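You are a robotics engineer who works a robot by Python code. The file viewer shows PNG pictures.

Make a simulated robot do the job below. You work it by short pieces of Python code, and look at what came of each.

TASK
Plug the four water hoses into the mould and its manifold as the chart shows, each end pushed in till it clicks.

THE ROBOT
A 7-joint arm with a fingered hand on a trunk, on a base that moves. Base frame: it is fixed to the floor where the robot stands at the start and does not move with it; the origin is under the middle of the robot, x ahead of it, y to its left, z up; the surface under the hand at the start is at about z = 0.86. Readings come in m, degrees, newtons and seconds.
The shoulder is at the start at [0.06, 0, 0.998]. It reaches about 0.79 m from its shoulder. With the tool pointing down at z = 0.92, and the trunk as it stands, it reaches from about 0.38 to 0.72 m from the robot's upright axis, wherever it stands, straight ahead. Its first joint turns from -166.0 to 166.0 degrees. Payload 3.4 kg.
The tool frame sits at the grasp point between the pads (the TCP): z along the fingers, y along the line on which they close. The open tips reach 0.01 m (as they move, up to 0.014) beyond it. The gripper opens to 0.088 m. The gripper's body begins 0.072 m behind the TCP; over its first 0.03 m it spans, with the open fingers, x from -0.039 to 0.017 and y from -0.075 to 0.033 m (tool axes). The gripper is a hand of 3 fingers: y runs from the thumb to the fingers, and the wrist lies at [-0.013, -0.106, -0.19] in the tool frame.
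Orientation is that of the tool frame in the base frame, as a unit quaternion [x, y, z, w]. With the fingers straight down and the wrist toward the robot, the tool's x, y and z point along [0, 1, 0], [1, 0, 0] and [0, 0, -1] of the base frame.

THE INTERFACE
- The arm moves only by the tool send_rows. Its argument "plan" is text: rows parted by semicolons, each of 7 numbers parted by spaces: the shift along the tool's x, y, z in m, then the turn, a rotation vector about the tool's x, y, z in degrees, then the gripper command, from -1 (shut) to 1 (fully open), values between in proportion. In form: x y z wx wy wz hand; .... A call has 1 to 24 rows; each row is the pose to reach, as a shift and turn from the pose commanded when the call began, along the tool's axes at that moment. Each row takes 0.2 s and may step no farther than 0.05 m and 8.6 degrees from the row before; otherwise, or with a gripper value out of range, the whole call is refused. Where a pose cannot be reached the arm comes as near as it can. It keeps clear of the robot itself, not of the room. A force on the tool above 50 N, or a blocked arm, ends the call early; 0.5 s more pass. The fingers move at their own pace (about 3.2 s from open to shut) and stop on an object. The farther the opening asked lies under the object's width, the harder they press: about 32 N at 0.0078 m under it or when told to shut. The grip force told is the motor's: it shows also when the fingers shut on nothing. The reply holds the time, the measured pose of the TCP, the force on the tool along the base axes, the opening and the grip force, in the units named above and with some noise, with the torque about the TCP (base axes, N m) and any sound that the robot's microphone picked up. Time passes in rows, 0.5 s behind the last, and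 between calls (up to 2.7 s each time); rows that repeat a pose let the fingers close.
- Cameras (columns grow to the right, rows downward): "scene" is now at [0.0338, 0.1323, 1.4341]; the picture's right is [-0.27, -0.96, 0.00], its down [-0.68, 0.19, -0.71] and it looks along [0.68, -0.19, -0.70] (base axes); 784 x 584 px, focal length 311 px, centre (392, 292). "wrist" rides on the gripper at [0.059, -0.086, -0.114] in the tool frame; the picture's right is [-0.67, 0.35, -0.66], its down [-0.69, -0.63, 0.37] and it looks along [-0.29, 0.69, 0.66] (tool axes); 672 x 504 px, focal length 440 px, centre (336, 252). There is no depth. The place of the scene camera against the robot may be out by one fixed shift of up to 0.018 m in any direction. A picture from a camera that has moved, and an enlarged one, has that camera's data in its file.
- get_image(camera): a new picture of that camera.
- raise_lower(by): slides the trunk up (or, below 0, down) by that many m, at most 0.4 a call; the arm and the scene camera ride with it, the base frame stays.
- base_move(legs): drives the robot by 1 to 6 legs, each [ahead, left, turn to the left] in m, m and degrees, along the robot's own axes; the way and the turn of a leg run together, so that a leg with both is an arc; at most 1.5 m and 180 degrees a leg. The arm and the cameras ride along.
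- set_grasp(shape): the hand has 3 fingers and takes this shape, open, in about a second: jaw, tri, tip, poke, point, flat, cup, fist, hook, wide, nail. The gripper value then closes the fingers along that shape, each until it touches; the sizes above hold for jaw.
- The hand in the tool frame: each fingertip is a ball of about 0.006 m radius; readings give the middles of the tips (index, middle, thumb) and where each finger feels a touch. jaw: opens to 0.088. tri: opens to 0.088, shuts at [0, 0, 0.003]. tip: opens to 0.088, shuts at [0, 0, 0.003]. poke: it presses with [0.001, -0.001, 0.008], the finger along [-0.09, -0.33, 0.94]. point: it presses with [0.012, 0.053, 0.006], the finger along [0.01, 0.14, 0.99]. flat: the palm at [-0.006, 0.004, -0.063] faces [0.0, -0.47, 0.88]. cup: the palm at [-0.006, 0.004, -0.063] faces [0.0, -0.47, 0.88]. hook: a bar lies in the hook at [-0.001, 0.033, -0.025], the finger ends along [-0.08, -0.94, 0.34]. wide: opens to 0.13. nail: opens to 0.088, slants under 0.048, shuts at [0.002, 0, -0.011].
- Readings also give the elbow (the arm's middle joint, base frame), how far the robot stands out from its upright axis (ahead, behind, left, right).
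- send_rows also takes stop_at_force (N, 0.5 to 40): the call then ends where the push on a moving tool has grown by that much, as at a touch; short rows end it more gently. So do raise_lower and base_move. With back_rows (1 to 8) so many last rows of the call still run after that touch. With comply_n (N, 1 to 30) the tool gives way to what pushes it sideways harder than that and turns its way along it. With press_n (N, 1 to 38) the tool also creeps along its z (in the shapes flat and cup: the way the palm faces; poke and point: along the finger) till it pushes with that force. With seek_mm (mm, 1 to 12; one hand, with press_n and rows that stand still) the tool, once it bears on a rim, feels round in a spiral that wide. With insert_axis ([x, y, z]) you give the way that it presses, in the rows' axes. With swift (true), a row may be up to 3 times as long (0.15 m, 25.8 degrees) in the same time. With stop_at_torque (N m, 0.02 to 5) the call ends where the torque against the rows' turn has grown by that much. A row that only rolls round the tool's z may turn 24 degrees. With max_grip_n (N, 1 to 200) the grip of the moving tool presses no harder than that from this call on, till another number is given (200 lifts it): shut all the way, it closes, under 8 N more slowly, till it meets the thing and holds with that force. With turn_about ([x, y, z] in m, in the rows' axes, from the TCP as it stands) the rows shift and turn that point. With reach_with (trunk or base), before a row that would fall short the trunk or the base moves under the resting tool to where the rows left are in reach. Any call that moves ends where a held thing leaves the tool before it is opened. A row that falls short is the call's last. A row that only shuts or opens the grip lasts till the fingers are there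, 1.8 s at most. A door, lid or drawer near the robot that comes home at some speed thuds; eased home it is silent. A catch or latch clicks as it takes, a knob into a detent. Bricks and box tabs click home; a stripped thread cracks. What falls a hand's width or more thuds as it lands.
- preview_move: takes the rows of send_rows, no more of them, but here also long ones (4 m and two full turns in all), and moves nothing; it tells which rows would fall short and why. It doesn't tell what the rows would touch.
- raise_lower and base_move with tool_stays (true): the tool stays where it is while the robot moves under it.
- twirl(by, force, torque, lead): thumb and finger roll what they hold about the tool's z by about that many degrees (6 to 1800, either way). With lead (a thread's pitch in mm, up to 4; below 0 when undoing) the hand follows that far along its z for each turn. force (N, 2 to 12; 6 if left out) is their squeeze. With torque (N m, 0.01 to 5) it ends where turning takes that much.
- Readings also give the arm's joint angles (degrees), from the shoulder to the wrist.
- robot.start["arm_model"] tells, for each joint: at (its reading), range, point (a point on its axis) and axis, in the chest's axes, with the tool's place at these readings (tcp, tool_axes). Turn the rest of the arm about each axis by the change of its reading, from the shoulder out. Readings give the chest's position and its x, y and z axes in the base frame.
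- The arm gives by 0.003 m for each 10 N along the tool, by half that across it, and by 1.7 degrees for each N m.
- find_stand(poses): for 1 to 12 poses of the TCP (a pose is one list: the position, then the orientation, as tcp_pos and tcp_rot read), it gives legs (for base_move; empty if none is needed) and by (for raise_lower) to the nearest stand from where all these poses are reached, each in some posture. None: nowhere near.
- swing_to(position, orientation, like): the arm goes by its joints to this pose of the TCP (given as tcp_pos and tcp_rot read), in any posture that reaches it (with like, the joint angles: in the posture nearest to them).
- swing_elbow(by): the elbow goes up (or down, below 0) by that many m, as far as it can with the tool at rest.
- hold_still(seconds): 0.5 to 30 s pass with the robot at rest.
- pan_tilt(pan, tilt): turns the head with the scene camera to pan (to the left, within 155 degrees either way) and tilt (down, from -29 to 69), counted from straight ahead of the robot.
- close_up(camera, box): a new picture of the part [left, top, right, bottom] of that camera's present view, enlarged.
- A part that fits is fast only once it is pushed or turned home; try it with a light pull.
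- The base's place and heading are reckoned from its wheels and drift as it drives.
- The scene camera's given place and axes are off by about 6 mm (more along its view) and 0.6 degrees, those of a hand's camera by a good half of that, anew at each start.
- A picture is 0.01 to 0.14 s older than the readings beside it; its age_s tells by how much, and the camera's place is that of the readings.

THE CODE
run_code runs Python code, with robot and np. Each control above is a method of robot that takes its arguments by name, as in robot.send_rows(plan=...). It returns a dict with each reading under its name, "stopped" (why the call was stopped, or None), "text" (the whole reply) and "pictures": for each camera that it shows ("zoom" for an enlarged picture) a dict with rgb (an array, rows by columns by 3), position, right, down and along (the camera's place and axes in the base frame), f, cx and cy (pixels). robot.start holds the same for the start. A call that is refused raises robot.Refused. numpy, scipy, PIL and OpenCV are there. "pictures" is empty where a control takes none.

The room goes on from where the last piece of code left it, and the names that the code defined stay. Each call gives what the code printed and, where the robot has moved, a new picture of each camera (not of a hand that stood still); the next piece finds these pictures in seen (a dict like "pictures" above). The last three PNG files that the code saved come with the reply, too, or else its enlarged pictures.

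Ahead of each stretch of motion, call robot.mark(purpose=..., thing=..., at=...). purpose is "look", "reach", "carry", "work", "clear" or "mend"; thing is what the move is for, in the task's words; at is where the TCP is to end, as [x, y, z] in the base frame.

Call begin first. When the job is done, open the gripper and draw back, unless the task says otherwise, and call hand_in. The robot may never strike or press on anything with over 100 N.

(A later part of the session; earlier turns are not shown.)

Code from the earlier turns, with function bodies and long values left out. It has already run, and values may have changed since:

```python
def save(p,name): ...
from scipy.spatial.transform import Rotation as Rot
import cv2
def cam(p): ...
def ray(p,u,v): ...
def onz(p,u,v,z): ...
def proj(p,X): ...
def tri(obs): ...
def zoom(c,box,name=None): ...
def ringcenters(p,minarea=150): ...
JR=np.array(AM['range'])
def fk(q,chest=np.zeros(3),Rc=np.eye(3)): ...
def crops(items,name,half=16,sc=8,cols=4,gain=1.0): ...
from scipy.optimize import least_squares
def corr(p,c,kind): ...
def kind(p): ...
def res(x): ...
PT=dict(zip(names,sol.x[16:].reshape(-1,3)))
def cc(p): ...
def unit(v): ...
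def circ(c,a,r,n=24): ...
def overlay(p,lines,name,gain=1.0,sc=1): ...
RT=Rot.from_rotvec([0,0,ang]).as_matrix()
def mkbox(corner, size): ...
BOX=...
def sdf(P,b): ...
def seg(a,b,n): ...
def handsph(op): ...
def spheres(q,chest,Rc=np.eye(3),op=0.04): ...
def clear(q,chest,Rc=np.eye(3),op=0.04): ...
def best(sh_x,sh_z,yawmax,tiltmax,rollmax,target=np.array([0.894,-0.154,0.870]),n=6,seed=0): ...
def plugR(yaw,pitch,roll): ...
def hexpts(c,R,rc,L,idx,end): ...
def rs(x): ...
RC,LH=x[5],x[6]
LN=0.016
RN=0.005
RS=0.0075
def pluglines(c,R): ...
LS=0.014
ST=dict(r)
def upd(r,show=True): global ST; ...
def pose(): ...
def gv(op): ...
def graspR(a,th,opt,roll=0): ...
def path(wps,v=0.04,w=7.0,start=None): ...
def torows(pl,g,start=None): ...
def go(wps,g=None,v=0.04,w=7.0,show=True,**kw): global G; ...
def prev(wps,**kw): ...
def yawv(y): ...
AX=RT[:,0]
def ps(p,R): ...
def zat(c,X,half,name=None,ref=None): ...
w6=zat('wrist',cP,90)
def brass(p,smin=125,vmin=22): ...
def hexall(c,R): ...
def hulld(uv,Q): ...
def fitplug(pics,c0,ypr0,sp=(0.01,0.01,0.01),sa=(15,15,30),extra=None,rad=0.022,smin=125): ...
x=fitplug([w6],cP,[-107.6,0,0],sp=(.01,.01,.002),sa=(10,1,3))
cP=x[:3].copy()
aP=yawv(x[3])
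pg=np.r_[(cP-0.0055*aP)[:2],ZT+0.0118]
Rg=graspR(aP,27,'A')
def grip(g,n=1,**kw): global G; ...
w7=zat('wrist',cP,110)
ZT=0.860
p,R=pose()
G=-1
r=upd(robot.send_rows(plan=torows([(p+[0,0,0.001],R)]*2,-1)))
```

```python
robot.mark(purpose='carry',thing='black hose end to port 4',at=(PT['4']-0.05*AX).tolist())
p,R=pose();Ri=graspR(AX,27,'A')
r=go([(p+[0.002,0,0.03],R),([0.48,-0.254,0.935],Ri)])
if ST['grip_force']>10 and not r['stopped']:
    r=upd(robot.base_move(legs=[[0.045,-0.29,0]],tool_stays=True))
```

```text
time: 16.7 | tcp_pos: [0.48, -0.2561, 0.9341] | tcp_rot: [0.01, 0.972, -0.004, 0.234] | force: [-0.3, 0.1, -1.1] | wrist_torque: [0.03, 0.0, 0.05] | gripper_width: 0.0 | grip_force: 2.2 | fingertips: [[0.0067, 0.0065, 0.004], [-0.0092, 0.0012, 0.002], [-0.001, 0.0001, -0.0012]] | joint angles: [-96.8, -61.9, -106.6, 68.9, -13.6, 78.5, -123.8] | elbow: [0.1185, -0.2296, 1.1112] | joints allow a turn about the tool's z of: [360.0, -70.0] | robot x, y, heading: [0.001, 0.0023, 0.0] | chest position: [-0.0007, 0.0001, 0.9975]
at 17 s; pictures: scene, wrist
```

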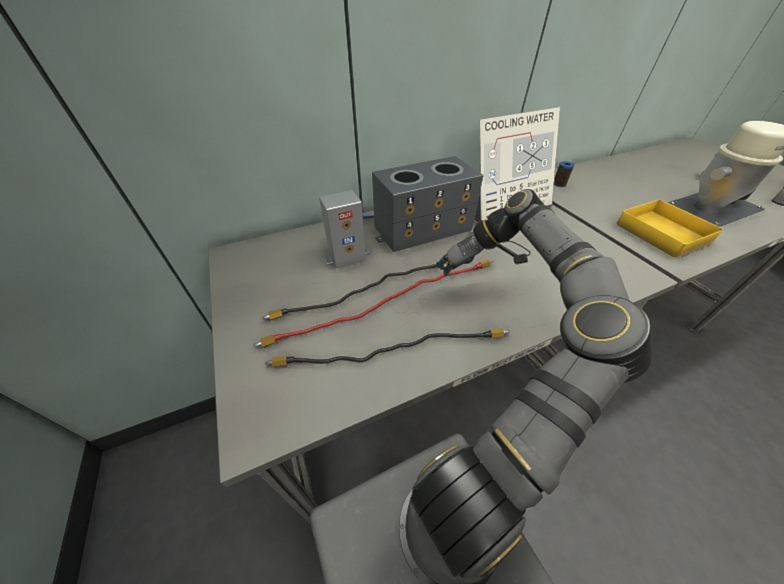

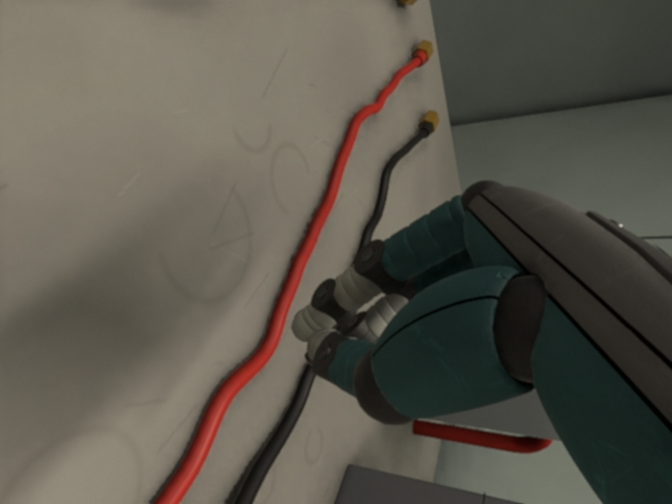

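```python
s3=zat('scene',cP,60)
x=fitplug([s3],np.r_[cP[:2],ZT+0.0091],[-100,0,0],sp=(.02,.02,.0005),sa=(20,1,15),rad=0.04);print(x)
overlay(s3,pluglines(x[:3],plugR(*x[3:])),'a.png')
def chest(): return np.array(ST['chest position']),np.array(ST['chest axes']).T
def ik(p,R,q0,ch=None,wq=0.002):
    ch=ch or chest();q0=np.array(q0,float)
    def f(q):
        pp,RR,_,_=fk(q,*ch);return np.r_[(pp-p)*100,Rot.from_matrix(RR.T@R).as_rotvec()*20,(q-q0)*wq]
    s=least_squares(f,np.clip(q0,JR[:,0]+.1,JR[:,1]-.1),bounds=(JR[:,0],JR[:,1]));return s.x,np.linalg.norm(s.fun[:3])/100
cP=x[:3].copy();aP=yawv(x[3]);Rg=graspR(aP,24,'A')
for h in(0.08,0.004):
    q,e=ik(cP+[0,0,h],Rg,[135,25,85,135,0,10,-50]);print(q,e,fk(q,*chest())[2][3])
q,e=ik(cP+[0,0,0.08],Rg,[135,25,85,135,0,10,-50])
for t in np.linspace(0,1,9):
    o=fk(np.array(ST['joint angles'])*(1-t)+q*t,*chest());print(o[0],o[2][3])
s4=zat('scene',pose()[0]+[-0.03,-0.05,0.08],80)
p_,R_,S_=spheres(ST['joint angles'],*chest(),op=0)
L=[]
for n in('wrist','l6','palm','cam'):
    P,rr=S_[n]
    for c_,r_ in zip(P,np.broadcast_to(rr,len(P))): L.append(circ(c_,c_-s4['position'],r_))
overlay(s4,L,'b.png',1.5);overlay(s4,[],'c.png',1.5)
```

```text
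[   0.308    -0.2842    0.8691 -106.0114   -0.0146    1.9809]
[164.      28.7822 123.9446 135.3775 -58.1913  26.363    7.5074] 2.3884637680333586e-05 [-0.0365 -0.0575  1.2353]
[ 164.        7.5673  115.7986  141.3461   62.7514   -2.754  -106.5318] 0.0003880422671086694 [ 0.0498 -0.0352  1.2579]
[ 0.4805 -0.2562  0.9343] [ 0.1204 -0.229   1.1118]
[ 0.3915 -0.3327  1.1197] [ 0.0046 -0.1917  1.1688]
[ 0.3176 -0.3107  1.2446] [-0.0519 -0.0994  1.2138]
[ 0.3229 -0.2656  1.2664] [-0.0336 -0.0104  1.2431]
[ 0.3604 -0.2708  1.1875] [0.0281 0.0272 1.2571]
[ 0.3615 -0.3043  1.0564] [0.0805 0.0051 1.2596]
[ 0.3328 -0.3104  0.9441] [ 0.0847 -0.046   1.2553]
[ 0.3165 -0.2922  0.9059] [ 0.036  -0.0792  1.2472]
[ 0.308  -0.2842  0.9491] [-0.0365 -0.0575  1.2353]
at 17 s; pictures: a.png, b.png, c.png
```

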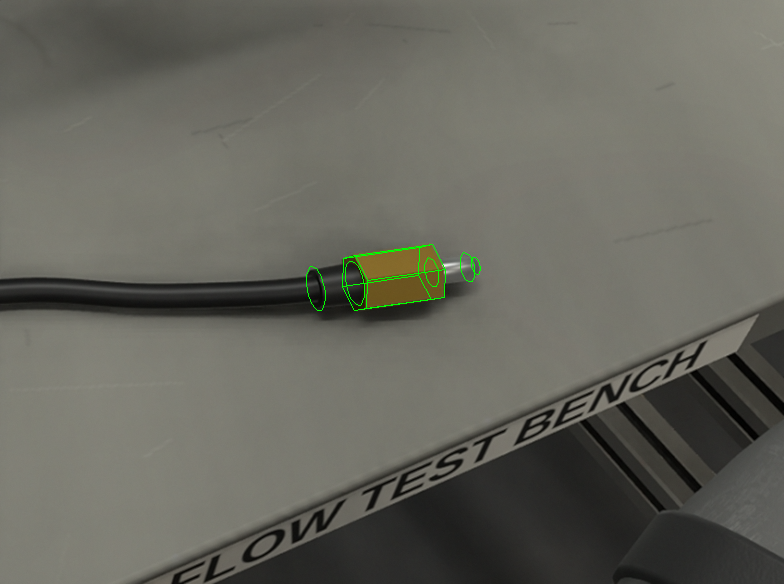

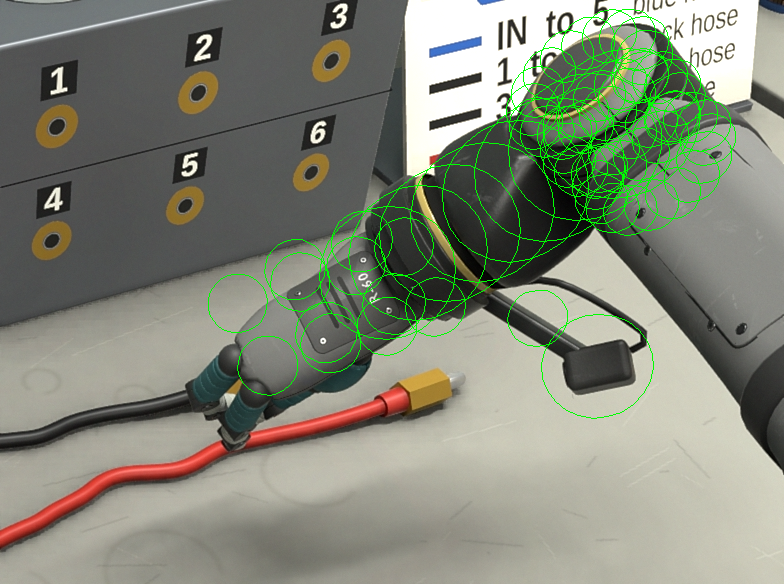

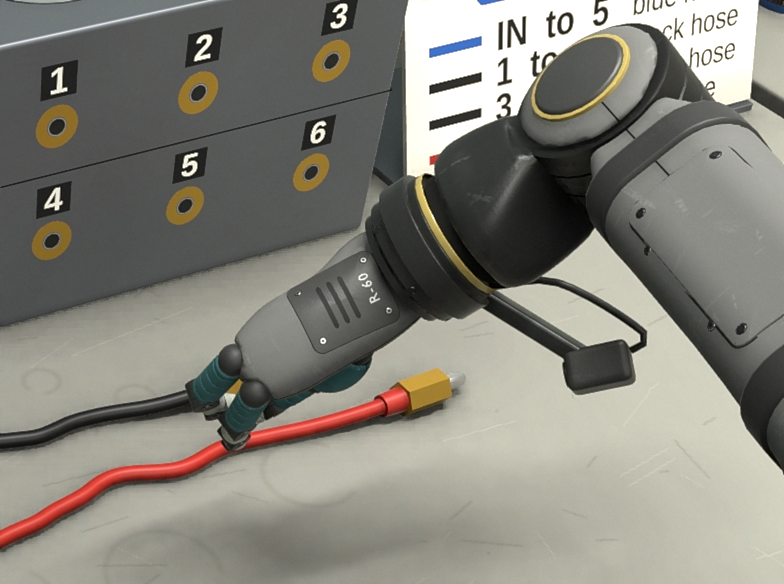

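```python
TH=20
cP=np.array([0.3055,-0.283,ZT+0.0091]);aP=yawv(-106);Rg=graspR(aP,TH,'A')
robot.mark(purpose='mend',thing='black hose end that slipped from the fingers',at=cP.tolist())
r=go([(cP-0.005*aP+[0,0,0.035],Rg)],g=gv(0.036))
w6=zat('wrist',cP,100)
x=fitplug([w6],cP,[-106,0,0],sp=(.01,.01,.0005),sa=(10,1,5));print(x)
overlay(w6,pluglines(x[:3],plugR(*x[3:])),'a.png')
```

```text
time: 21.0 | tcp_pos: [0.3079, -0.2777, 0.9049] | tcp_rot: [0.785, 0.595, -0.14, 0.104] | force: [-0.8, -0.1, -0.3] | wrist_torque: [-0.02, 0.02, 0.0] | gripper_width: 0.0364 | grip_force: 0.0 | fingertips: [[0.0053, 0.024, 0.0035], [-0.0081, 0.0236, 0.003], [0.0004, -0.0246, 0.0022]] | joint angles: [12.4, -10.8, -36.6, 138.3, 2.8, 9.7, -44.5] | elbow: [0.0333, -0.017, 1.2587] | joints allow a turn about the tool's z of: [0.0, -200.0] | robot x, y, heading: [0.001, 0.0023, 0.0] | chest position: [-0.001, 0.0006, 0.9974]
[   0.3091   -0.2856    0.8691 -105.9948    0.1017    0.1891]
at 21 s; pictures: scene, wrist, a.png
```

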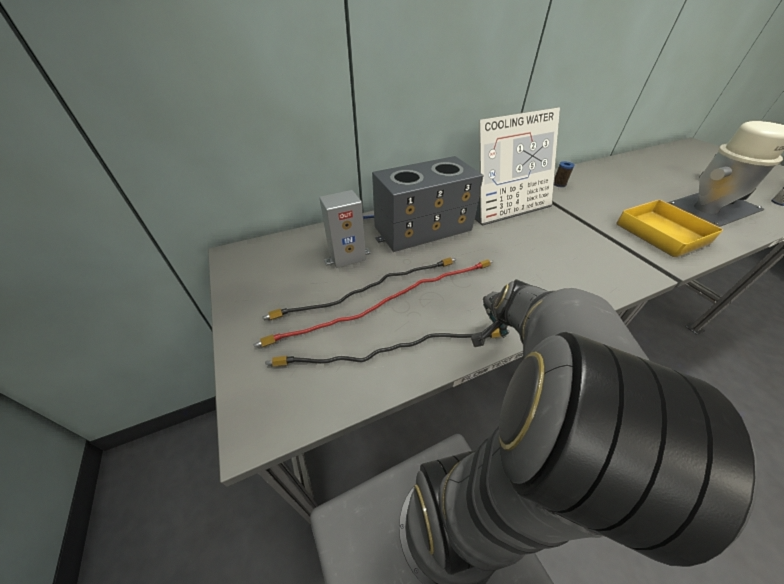

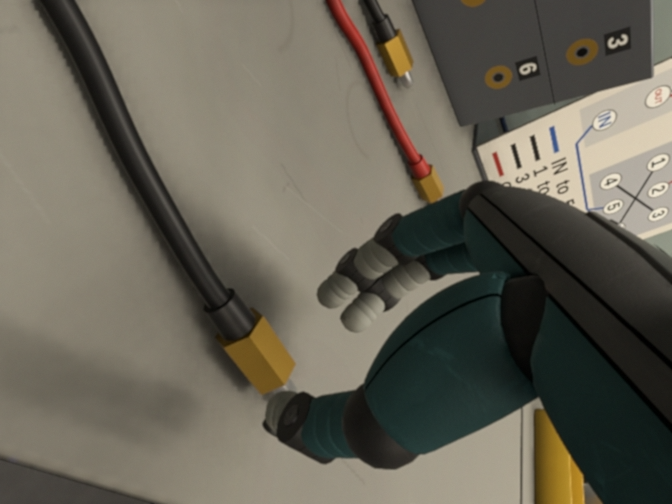

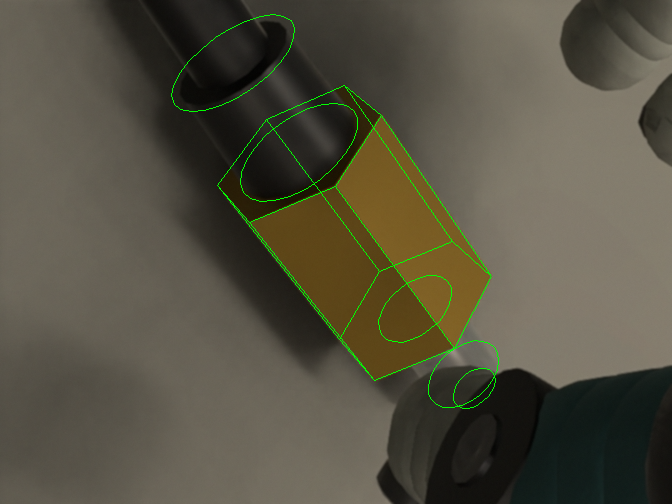

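```python
x2=fitplug([w6],x[:3],x[3:],sp=(.01,.01,.01),sa=(10,1,5));print(x2)
cP=x[:3].copy();aP=yawv(x[3])
pg=np.r_[(cP-0.0045*aP)[:2],0.8728];Rg=graspR(aP,TH,'A')
r=go([(pg,Rg)],v=0.015,stop_at_force=4)
r=grip(-1,3)
w8=zat('wrist',cP,110,'b.png')
```

```text
[   0.3091   -0.2856    0.8691 -106.0632    0.1973    0.1621]
time: 22.9 | tcp_pos: [0.3104, -0.2831, 0.8718] | tcp_rot: [0.788, 0.592, -0.137, 0.101] | force: [0.5, 1.0, 1.0] | wrist_torque: [0.0, 0.0, -0.02] | gripper_width: 0.0364 | grip_force: 0.2 | fingertips: [[0.0053, 0.024, 0.0035], [-0.0081, 0.0236, 0.003], [0.0004, -0.0246, 0.0022]] | joint angles: [-21.1, -7.2, -70.8, 139.1, 18.6, 2.9, -60.7] | elbow: [0.0522, -0.0407, 1.2559] | joints allow a turn about the tool's z of: [0.0, -200.0] | robot x, y, heading: [0.001, 0.0023, 0.0] | chest position: [-0.001, 0.0006, 0.9974]
time: 24.7 | tcp_pos: [0.3096, -0.2838, 0.8728] | tcp_rot: [0.788, 0.592, -0.137, 0.102] | force: [-2.2, 0.3, 5.2] | mean force: [-0.38, -0.17, 1.28] | wrist_torque: [-0.06, 0.06, -0.03] | gripper_width: 0.0101 | grip_force: 31.8 | fingertips: [[0.0051, 0.0108, 0.0034], [-0.0087, 0.01, 0.0031], [-0.0002, -0.0142, 0.002]] | touch: [[0.0052, 0.0082, 0.0023], [-0.0087, 0.0078, 0.0053], [0.0005, -0.0109, 0.0021]] | joint angles: [-20.8, -7.0, -70.5, 139.0, 18.5, 3.0, -60.6] | elbow: [0.0519, -0.0376, 1.2594] | joints allow a turn about the tool's z of: [0.0, -200.0] | robot x, y, heading: [0.001, 0.0023, 0.0] | chest position: [-0.0013, 0.0008, 0.9975]
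at 25 s; pictures: scene, wrist, b.png
```

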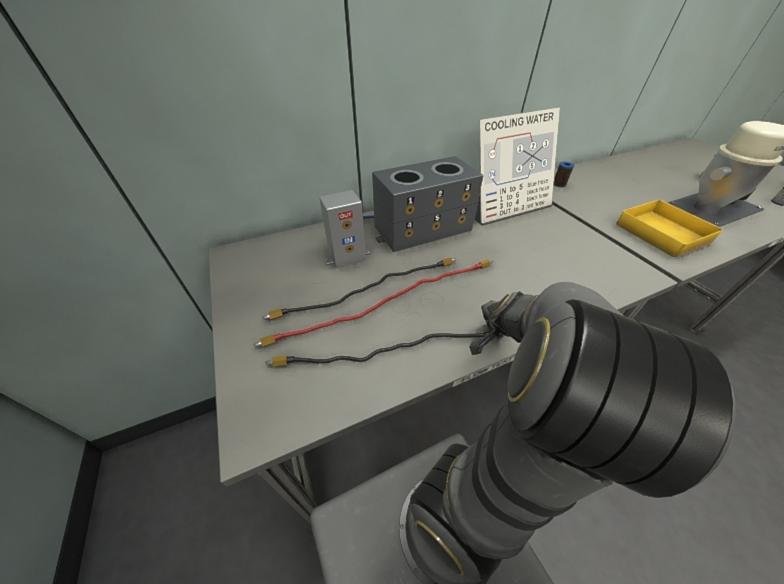

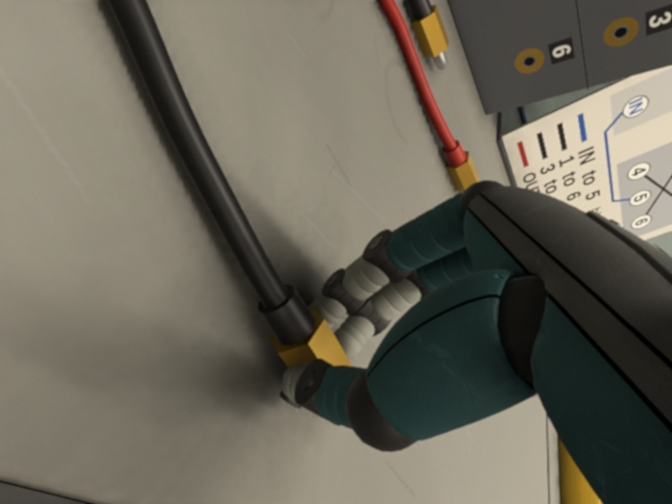

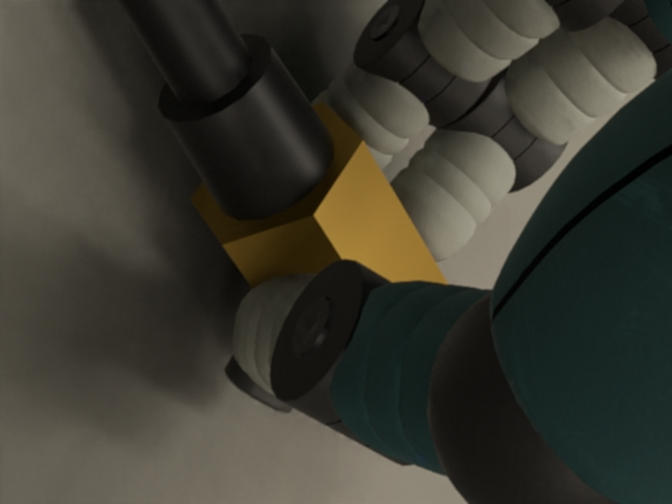

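```python
robot.mark(purpose='carry',thing='black hose end to port 4',at=(PT['4']-0.05*AX).tolist())
p,R=pose();Ri=graspR(AX,TH,'A')
r=go([(p+[0.002,0,0.025],R)],v=0.01)
if ST['grip_force']>10 and not r['stopped']:
    r=go([([0.48,-0.254,0.935],Ri)])
if ST['grip_force']>10 and not r['stopped']:
    r=upd(robot.base_move(legs=[[0.045,-0.29,0]],tool_stays=True))
w9=zat('wrist',pose()[0],110,'a.png');s5=zat('scene',pose()[0],66,'b.png')
```

```text
time: 26.0 | tcp_pos: [0.3135, -0.2817, 0.8957] | tcp_rot: [0.788, 0.591, -0.136, 0.106] | force: [-1.2, -0.2, -0.2] | wrist_torque: [-0.02, -0.02, 0.03] | gripper_width: 0.0098 | grip_force: 32.7 | fingertips: [[0.0051, 0.0108, 0.0034], [-0.0087, 0.01, 0.0031], [0.0014, -0.0142, 0.0024]] | touch: [[0.0054, 0.0081, 0.0018], [-0.0099, 0.0084, 0.0058], [0.0009, -0.0109, 0.0032]] | joint angles: [4.4, -8.5, -44.8, 137.8, 9.7, 7.3, -50.8] | elbow: [0.0448, -0.0274, 1.2592] | joints allow a turn about the tool's z of: [0.0, -20.0] | robot x, y, heading: [0.001, 0.0023, 0.0] | chest position: [-0.001, 0.0006, 0.9974]
time: 29.9 | tcp_pos: [0.4779, -0.2533, 0.9349] | tcp_rot: [0.011, 0.985, -0.001, 0.174] | force: [-0.6, -0.3, -0.8] | wrist_torque: [-0.01, -0.02, -0.02] | gripper_width: 0.0097 | grip_force: 32.1 | fingertips: [[0.0051, 0.0108, 0.0034], [-0.0088, 0.0087, 0.0031], [0.0019, -0.0142, 0.0025]] | touch: [[0.0051, 0.0085, 0.0025], [-0.0088, 0.0072, 0.0061], [0.0017, -0.0109, 0.0035]] | joint angles: [-104.4, -57.9, -116.4, 62.4, -8.1, 84.3, -122.3] | elbow: [0.147, -0.2142, 1.1232] | joints allow a turn about the tool's z of: [130.0, -70.0] | robot x, y, heading: [0.001, 0.0023, 0.0] | chest position: [-0.0006, 0.0002, 0.9973]
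time: 36.8 | tcp_pos: [0.4781, -0.2564, 0.9342] | tcp_rot: [0.011, 0.985, -0.001, 0.174] | force: [0.0, -0.5, -0.8] | wrist_torque: [-0.03, 0.01, -0.03] | gripper_width: 0.0092 | grip_force: 32.1 | fingertips: [[0.0051, 0.0108, 0.0034], [-0.0101, 0.0082, 0.0025], [0.0051, -0.013, 0.0022]] | touch: [[0.0058, 0.0081, 0.0032], [-0.0067, 0.0066, 0.0074], [0.0049, -0.0099, 0.0026]] | joint angles: [-88.7, -29.8, -88.9, 120.0, 11.9, 44.5, -107.3] | elbow: [0.139, -0.4226, 1.2257] | robot x, y, heading: [0.0465, -0.2924, 0.2] | chest position: [0.0455, -0.2926, 0.9975]
at 37 s; pictures: scene, wrist, a.png, b.png
```

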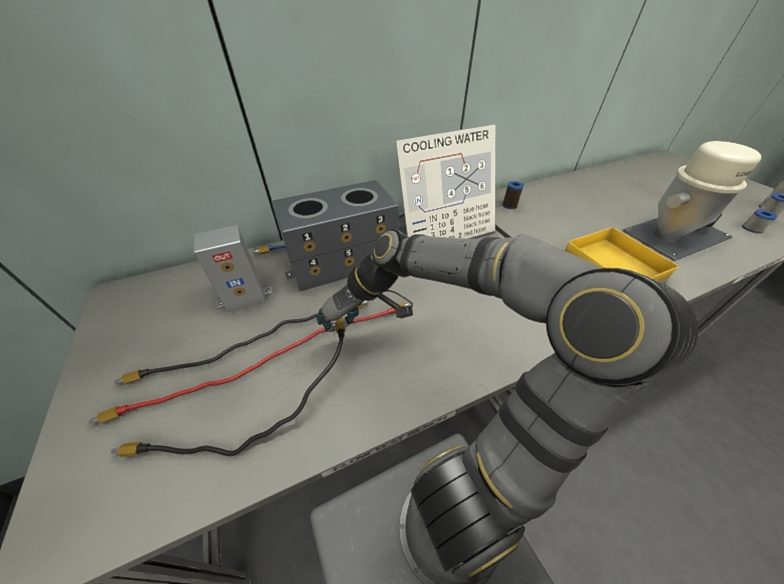

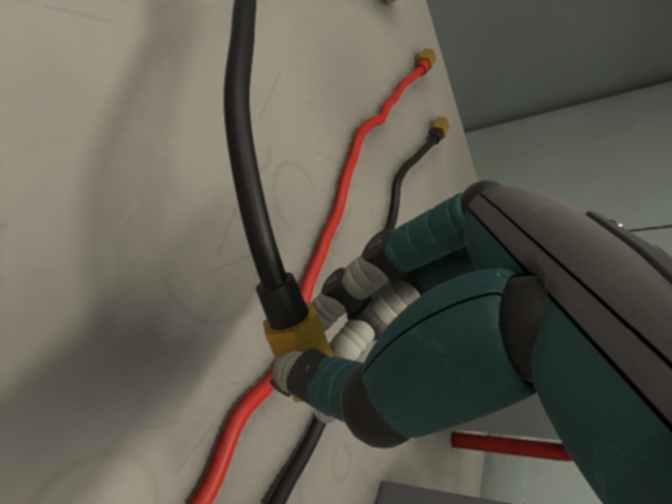

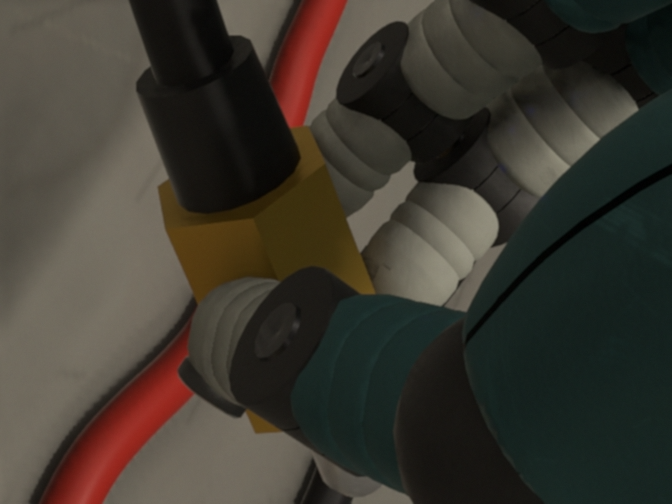

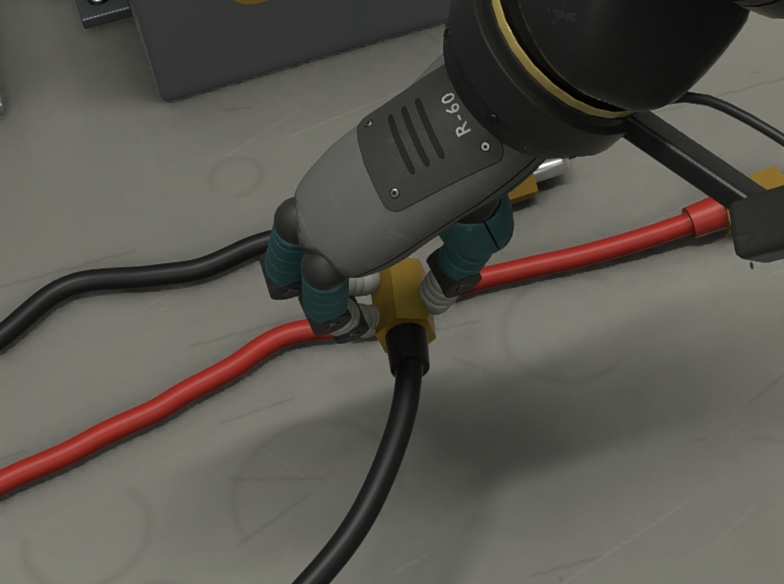

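```python
def ypr_of(R):
    e=Rot.from_matrix(R).as_euler('ZYX',degrees=True);return np.array([e[0],-e[1],e[2]])
p,R=pose()
for pics in([w9],[w9,s5]):
    x=fitplug(pics,p+[0.004,0,-0.003],[-10,0,15],sp=(.004,.004,.004),rad=0.016);print(x,R.T@(x[:3]-p))
overlay(w9,pluglines(x[:3],plugR(*x[3:])),'a.png',1.5);overlay(s5,pluglines(x[:3],plugR(*x[3:])),'b.png',1.5)
s6=zoom('scene',[185,170,405,320])
overlay(s6,[circ(PT[k],AX,0.014) for k in ['IN','OUT']+list('123456')]+[PT[k] for k in('mbl','mtl','mtl_back','Mbl','Mbr','Mtr','Mtr_back','mtr')],'c.png',1.3)
```

```text
[  0.479   -0.2595   0.9281 -12.0031  -1.0067  20.8079] [ 0.0012 -0.0031  0.0061]
[  0.4769  -0.2583   0.9273 -12.2152  -1.1749  22.5376] [ 0.0034 -0.0019  0.0061]
at 37 s; pictures: a.png, b.png, c.png
```

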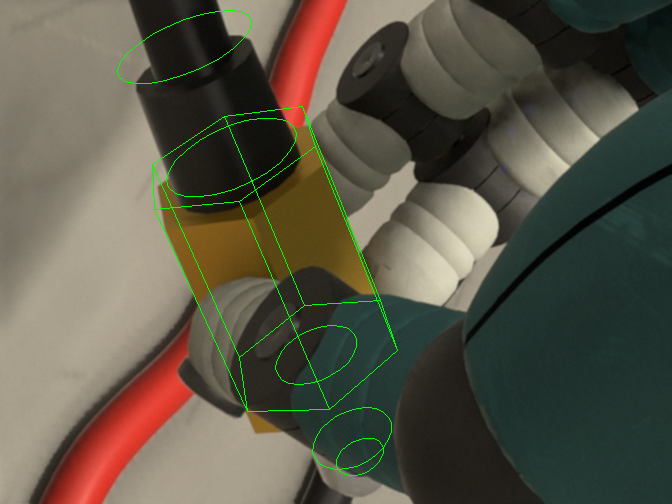

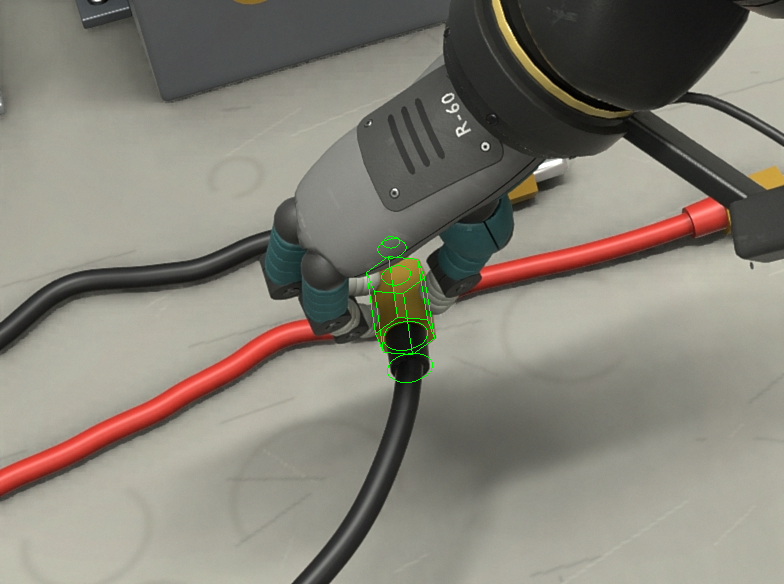

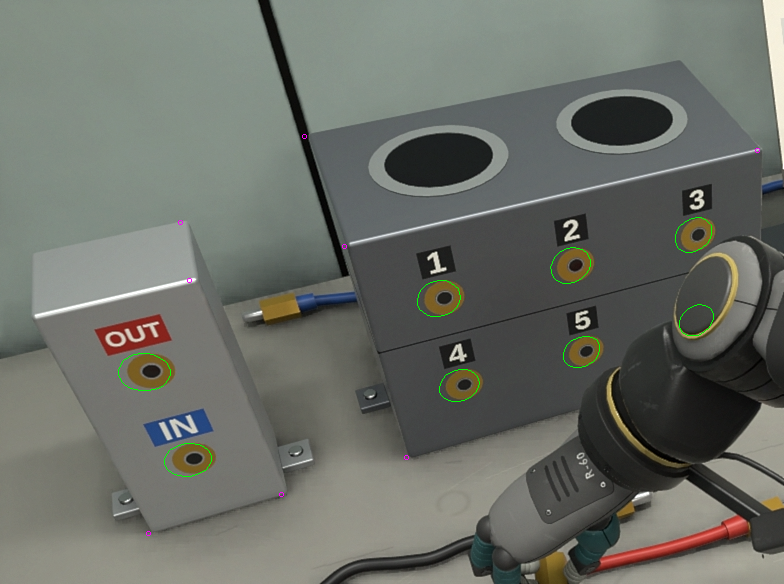

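```python
PT0={k:v.copy() for k,v in PT.items()};PORTS=['IN','OUT']+list('123456');AX0=AX.copy();BOX0=dict(BOX);RT0=RT.copy()
def findrings(p,tol=0.012):
    q=cc(p);out={}
    rc=ringcenters(p,60)
    for k in PORTS:
        dep=(PT[k]-q['position'])@q['along']
        if dep<0.02: continue
        uv=proj(q,PT[k])
        for c_,ax_,an_,fill in rc:
            if fill>0.985 and np.linalg.norm(c_-uv)<tol*q['f']/dep: out[k]=c_
    return out
def world(d):
    Rz=Rot.from_rotvec([0,0,d[2]]).as_matrix();c0=PT0['4']
    return (lambda X:(X-c0)@Rz.T+c0+[d[0],d[1],0]),Rz
def setworld(d):
    global PT,AX,RT,BOX,DW
    T,Rz=world(d);DW=np.array(d);PT={k:T(v) for k,v in PT0.items()};AX=Rz@AX0;RT=Rz@RT0;BOX={k:(T(v[0]),v[1]) for k,v in BOX0.items()}
def localize(p):
    o=findrings(p);q=cc(p)
    s=least_squares(lambda d:np.concatenate([proj(q,world(d)[0](PT0[k]))-uv for k,uv in o.items()]+[[d[2]*50]]),np.zeros(3),x_scale=1e-3)
    print(list(o),'shift',s.x[:2],'turn %.2f'%np.degrees(s.x[2]),'res %.2f'%np.abs(s.fun).max());return s.x
setworld(localize(s6))
x=fitplug([w9],p+[0.002,-0.003,-0.006],[-12,0,20],sp=(.004,.004,.004),rad=0.025);print(x,R.T@(x[:3]-p))
overlay(w9,pluglines(x[:3],plugR(*x[3:])),'a.png',1.8,sc=1.5);overlay(s5,pluglines(x[:3],plugR(*x[3:])),'b.png',1.5,sc=1.5)
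```

```text
['IN', 'OUT', '1', '2', '3', '4', '5'] shift [ 0.0005 -0.0033] turn -0.05 res 0.27
[  0.4788  -0.2597   0.9283 -13.3342  -0.1453  20.2432] [ 0.0013 -0.0033  0.0059]
at 37 s; pictures: a.png, b.png
```

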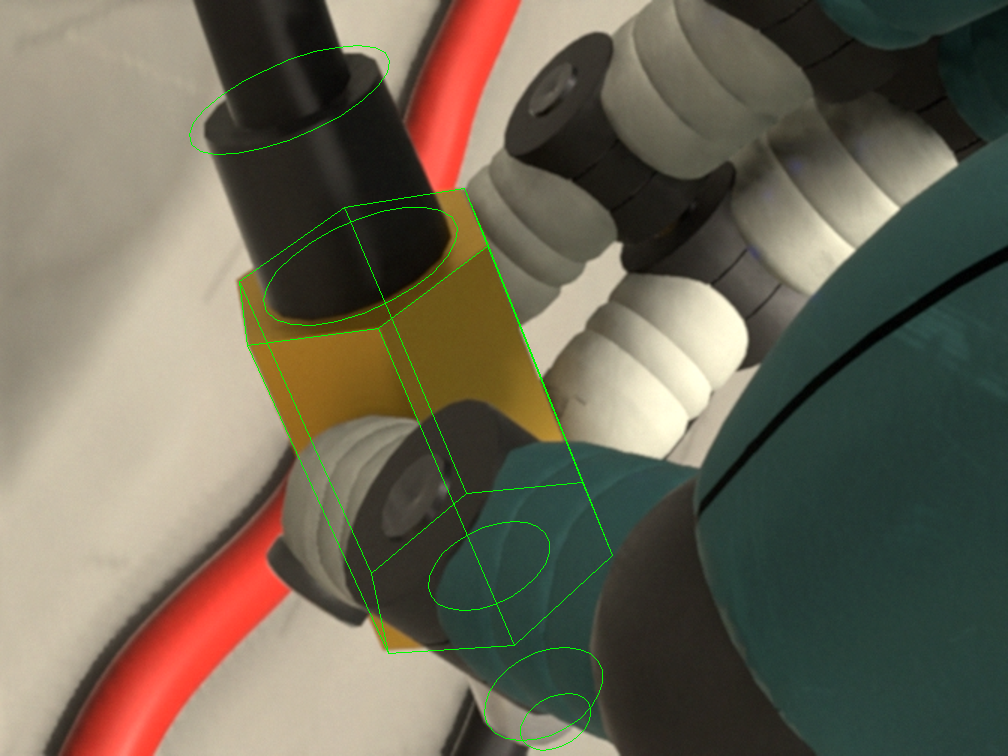

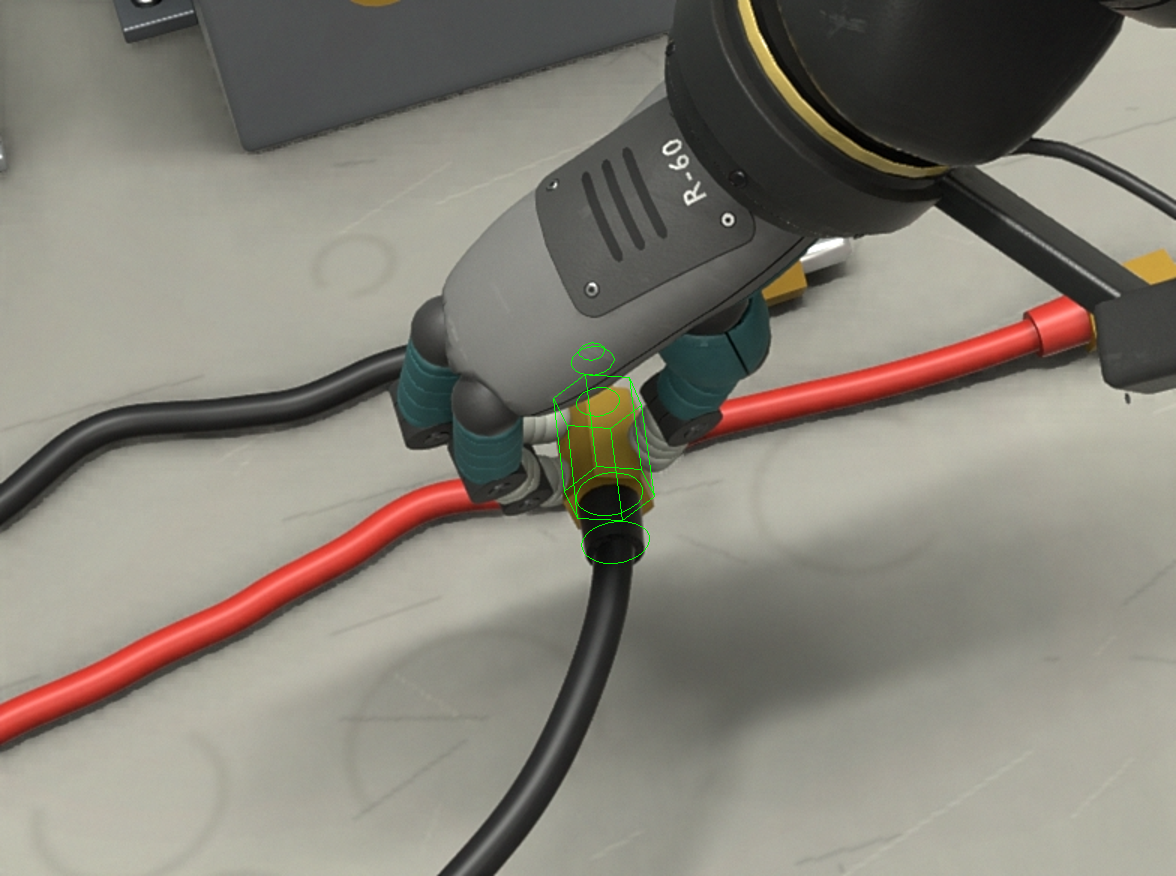

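```python
def setheld(x):
    global HC,HR
    p,R=pose();HC=R.T@(x[:3]-p);HR=R.T@plugR(*x[3:])
def held():
    p,R=pose();return p+R@HC,R@HR
def alignR(R,a_to):
    a=R@HR[:,0];v=np.cross(a,a_to);an=np.arctan2(np.linalg.norm(v),a@a_to)
    return Rot.from_rotvec(unit(v)*an).as_matrix()@R if an>1e-6 else R
def tcp_for_tip(tip,R): return tip-R@(HC+HR[:,0]*(LH/2+LN))
def portlines(): return [circ(PT[k],AX,rr) for k in PORTS for rr in(0.005,0.014)]
def lookheld(port=None,sa=(8,8,9),sp=0.003):
    c,Rp=held()
    w=zat('wrist',c+0.012*Rp[:,0],150)
    x=fitplug([w],c,ypr_of(Rp),sp=(sp,)*3,sa=sa,rad=0.02);setheld(x)
    c,Rp=held();tip=c+Rp[:,0]*(LH/2+LN)
    print('plug',x,'in tool',HC,HR[:,0])
    if port:
        print('tip-port (along,left,up) mm',(RT.T@(tip-PT[port])*1000).round(1))
    overlay(w,pluglines(c,Rp)+portlines(),'a.png',1.7,sc=1.5)
    s=zat('scene',c,66);overlay(s,pluglines(c,Rp)+portlines(),'b.png',1.4)
    return w,s
setheld(x)
Ri=alignR(R,yawv(-1.4-2));pi_=tcp_for_tip(PT['4']-0.014*AX,Ri);print(pi_)
r=go([(pi_,Ri)])
w10,s10=lookheld('4')
```

```text
[ 0.6382 -0.2563  0.9189]
time: 38.6 | tcp_pos: [0.6433, -0.2558, 0.9195] | tcp_rot: [-0.075, 0.982, 0.013, 0.174] | force: [0.7, 0.9, -1.0] | wrist_torque: [0.02, -0.03, -0.02] | gripper_width: 0.0092 | grip_force: 32.2 | fingertips: [[0.0051, 0.0108, 0.0034], [-0.0087, 0.008, 0.0017], [0.0014, -0.0132, 0.0023]] | touch: [[0.0045, 0.0079, 0.0035], [-0.0099, 0.0069, 0.0076], [0.0007, -0.0101, 0.0031]] | joint angles: [-140.7, -55.6, -121.8, 65.9, -5.1, 64.3, -105.7] | elbow: [0.2949, -0.4122, 1.1282] | joints allow a turn about the tool's z of: [220.0, -40.0] | robot x, y, heading: [0.0465, -0.2923, 0.2] | chest position: [0.046, -0.2925, 0.9978]
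plug [ 0.6457 -0.2586  0.913   0.2335  3.0281 15.4295] in tool [ 0.0004 -0.0031  0.0068] [-0.9457 -0.1476  0.2898]
tip-port (along,left,up) mm [-7.9  2.9  1.6]
at 39 s; pictures: scene, wrist, a.png, b.png
```

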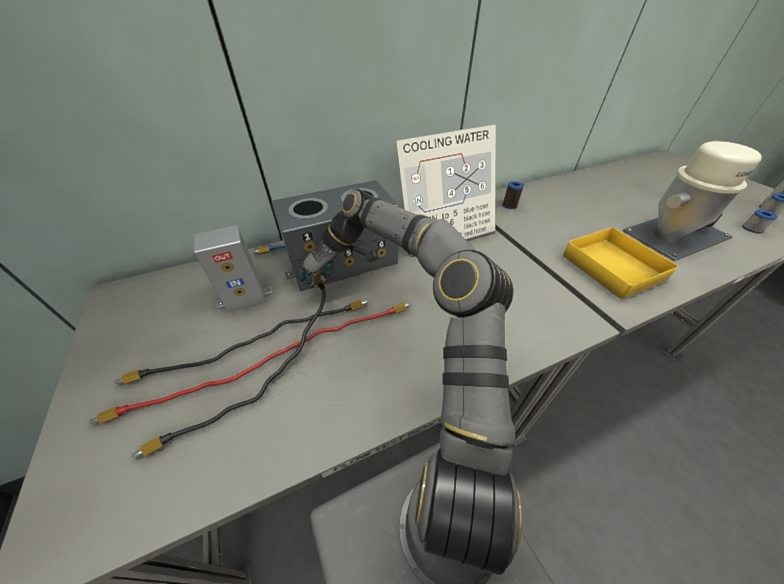

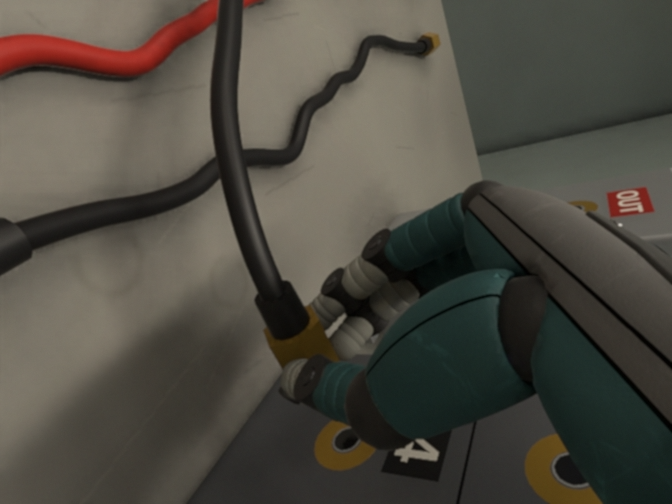

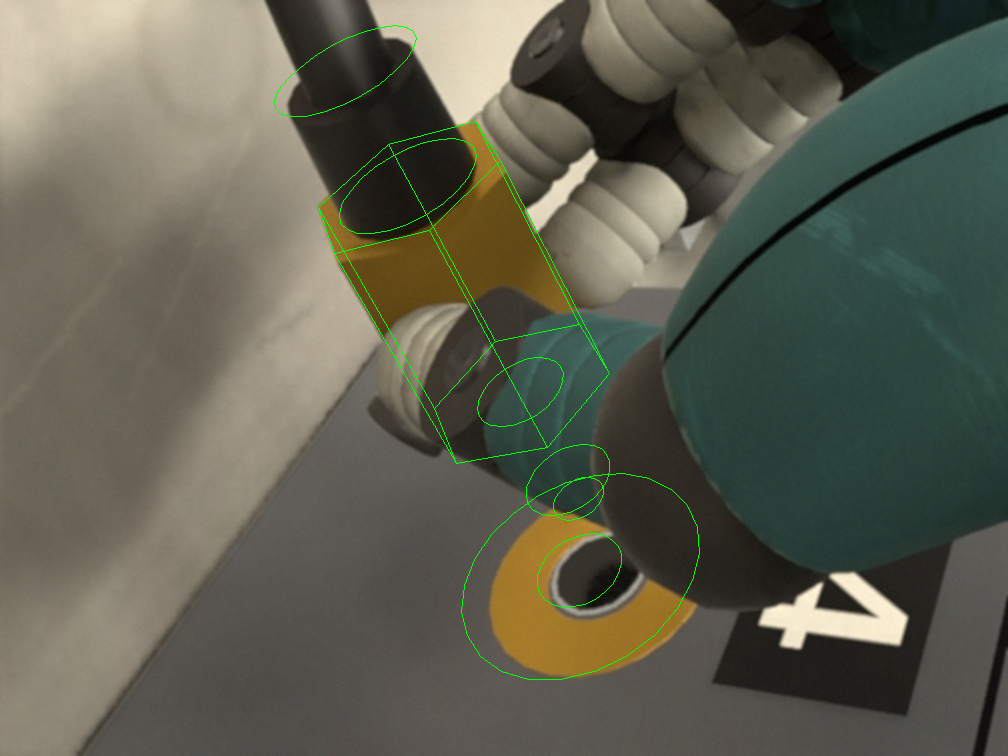

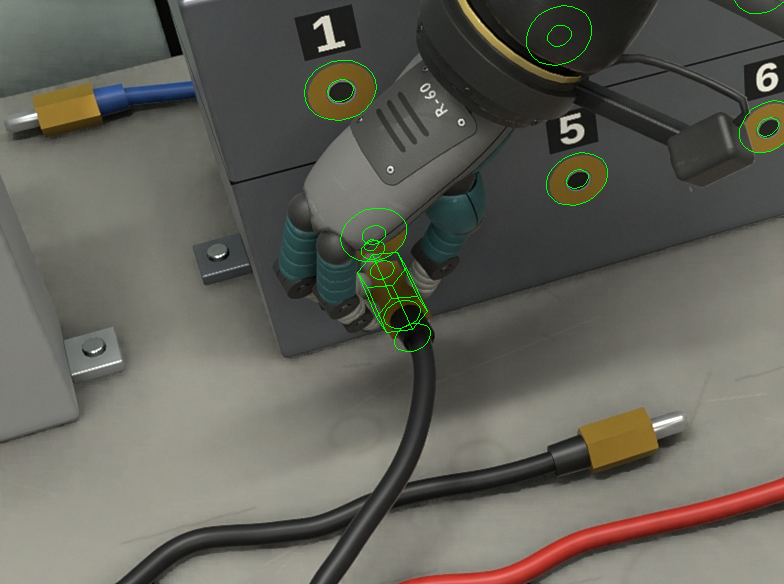

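```python
from scipy.ndimage import map_coordinates
RS2=0.0066
def pluglines(c,R):
    a=R[:,0];F=hexpts(c,R,RC,LH,range(7),1);B=hexpts(c,R,RC,LH,range(7),-1)
    return [F,B]+[np.array([F[i],B[i]]) for i in range(6)]+[circ(c+a*(LH/2+d),a,rr) for d,rr in((0,RN),(LN-0.003,RN),(LN,RN*0.6))]+[circ(c-a*(LH/2+d),a,rr) for d,rr in((0,RS),(LS,RS2))]
def edgefit(p,x0,sp=0.003,sa=8,smin=125,rng=(0.0015,0.001,0.0006,0.0004)):
    q=cc(p);im=np.log(cv2.GaussianBlur(np.asarray(p['rgb']).astype(np.float32),(0,0),1.0)+12);m=brass(p,smin).astype(np.float32)
    x=np.array(x0,float);sc=q['f']/((x[:3]-q['position'])@q['along'])
    V={e:hexpts(np.zeros(3),np.eye(3),RC,LH,range(7),e) for e in(1,-1)}
    for rg in rng:
        R=plugR(*x[3:]);o=R.T@(q['position']-x[:3])
        fv=[o[1]*np.cos(np.radians(60*i+30))+o[2]*np.sin(np.radians(60*i+30))>RC*0.866 for i in range(6)]
        E=[(V[1][i],V[-1][i],20) for i in range(6) if fv[i] or fv[i-1]]+[(V[e][i],V[e][i+1],10) for e in(1,-1) for i in range(6) if fv[i] or o[0]*e>LH/2]
        PL=[];NN=[];TT=[]
        for a,b,n in E:
            P=np.linspace(a,b,n+2)[1:-1];uv=proj(q,P@R.T+x[:3]);t=unit(uv[-1]-uv[0]);nn=np.array([-t[1],t[0]])
            ss=np.arange(-rg*sc-1,rg*sc+1.01,0.5)
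            for Pi,u in zip(P,uv):
                Q=u+ss[:,None]*nn
                prof=np.mean([np.stack([map_coordinates(im[...,k],[(Q+d*t)[:,1]-.5,(Q+d*t)[:,0]-.5],order=1,mode='nearest') for k in range(3)],1) for d in(-2,0,2)],0)
                g=np.linalg.norm(np.gradient(prof,axis=0)*[1,1,0.5],axis=1);j=int(np.argmax(g))
                if j in(0,len(ss)-1) or g[j]<0.006: continue
                e=Q[j];mm=[map_coordinates(m,[[(e+d*nn)[1]-.5],[(e+d*nn)[0]-.5]],order=0)[0] for d in(-3,3)]
                if max(mm)<0.5: continue
                PL.append(Pi);NN.append(nn);TT.append(e)
        PL,NN,TT=map(np.array,(PL,NN,TT))
        f=lambda y:np.r_[((proj(q,PL@plugR(*y[3:]).T+y[:3])-TT)*NN).sum(1)/sc/(rg/4),(y-x0)/np.r_[np.broadcast_to(sp,3),np.broadcast_to(sa,3)]]
        so=least_squares(f,x,x_scale=[1e-3]*3+[1]*3,loss='cauchy');x=so.x
    print('edges',len(PL),'inliers',(np.abs(so.fun[:-6])<2).sum())
    return x
def fitring(p,X0,rr=None,ax=None,sp=0.01):
    ax=AX if ax is None else ax
    q=cc(p);sc=q['f']/((X0-q['position'])@q['along']);uv=proj(q,X0)
    cs,_=cv2.findContours(brass(p,110),cv2.RETR_EXTERNAL,cv2.CHAIN_APPROX_NONE)
    cs=[c[:,0] for c in cs if cv2.contourArea(c)>(0.005*sc)**2];Q=min(cs,key=lambda c:np.linalg.norm(c.mean(0)-uv))+0.5
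    D=np.array([ray(q,*u)[1] for u in Q]);o=q['position']
    def f(y,s):
        t=((y[:3]-o)@ax)/(D@ax);P=o+D*t[:,None];d=(np.linalg.norm(P-y[:3],axis=1)+0.5/sc-y[3])/s
        return np.r_[np.where(d>0,np.sqrt(2*(np.sqrt(1+d*d)-1)),d/np.sqrt(1+d*d)),(y[:3]-X0)/sp,(y[3]-(rr or 0.0135))/(1e-6 if rr else 0.01)]
    y=np.r_[X0,rr or 0.0135]
    for s in(0.002,0.0006,0.0002): y=least_squares(f,y,args=(s,),x_scale=1e-3).x
    return y
for k in '15': print(k,fitring(s10,PT[k],sp=0.001),PT[k])
c,Rp=held();x=edgefit(w10,np.r_[c,ypr_of(Rp)]);print(x)
wf=robot.get_image(camera='wrist')['pictures']['wrist'];print(cam(wf)['position'],w10['position'])
for rr in(0.013,0.0135,0.014): print(fitring(w10,PT['4'],rr),fitring(wf,PT['1'],rr))
print(PT['4'],PT['1'])
overlay(w10,pluglines(x[:3],plugR(*x[3:])),'a.png',1.7,sc=1.5)
pv=robot.preview_move(plan='0 0 0 0 0 0 -1');print({k:v for k,v in pv.items() if k!='pictures'});p,R=pose();print(np.array(ST['fingertips'])@R.T+p)
```

```text
1 [ 0.683  -0.2618  0.9877  0.0131] [ 0.6834 -0.2616  0.9882]
5 [ 0.6808 -0.3519  0.9125  0.0131] [ 0.6813 -0.3517  0.9129]
edges 53 inliers 50
[ 0.646  -0.2581  0.9124  0.0926  2.8981 15.8699]
[ 0.5623 -0.3544  1.0047] [ 0.5623 -0.3544  1.0047]
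[ 0.6824 -0.2625  0.9166  0.013 ] [ 0.6825 -0.2623  0.9904  0.013 ]
[ 0.6871 -0.259   0.9132  0.0135] [ 0.6871 -0.259   0.9899  0.0135]
[ 0.6918 -0.2555  0.9097  0.014 ] [ 0.6916 -0.2556  0.9894  0.014 ]
[ 0.6834 -0.2616  0.913 ] [ 0.6834 -0.2616  0.9882]
{'stopped': None, 'text': 'every row is in reach\nfingertips at the last pose, as now bent (base frame): [[0.633, -0.246, 0.915], [0.646, -0.246, 0.919], [0.64, -0.269, 0.917]]', 'every row is in reach': '', 'fingertips at the last pose, as now bent (base frame)': [[0.633, -0.246, 0.915], [0.646, -0.246, 0.919], [0.64, -0.269, 0.917]]}
[[ 0.6381 -0.2457  0.9145]
 [ 0.6507 -0.2466  0.9209]
 [ 0.6448 -0.2689  0.9169]]
at 39 s; pictures: scene, wrist, a.png
```

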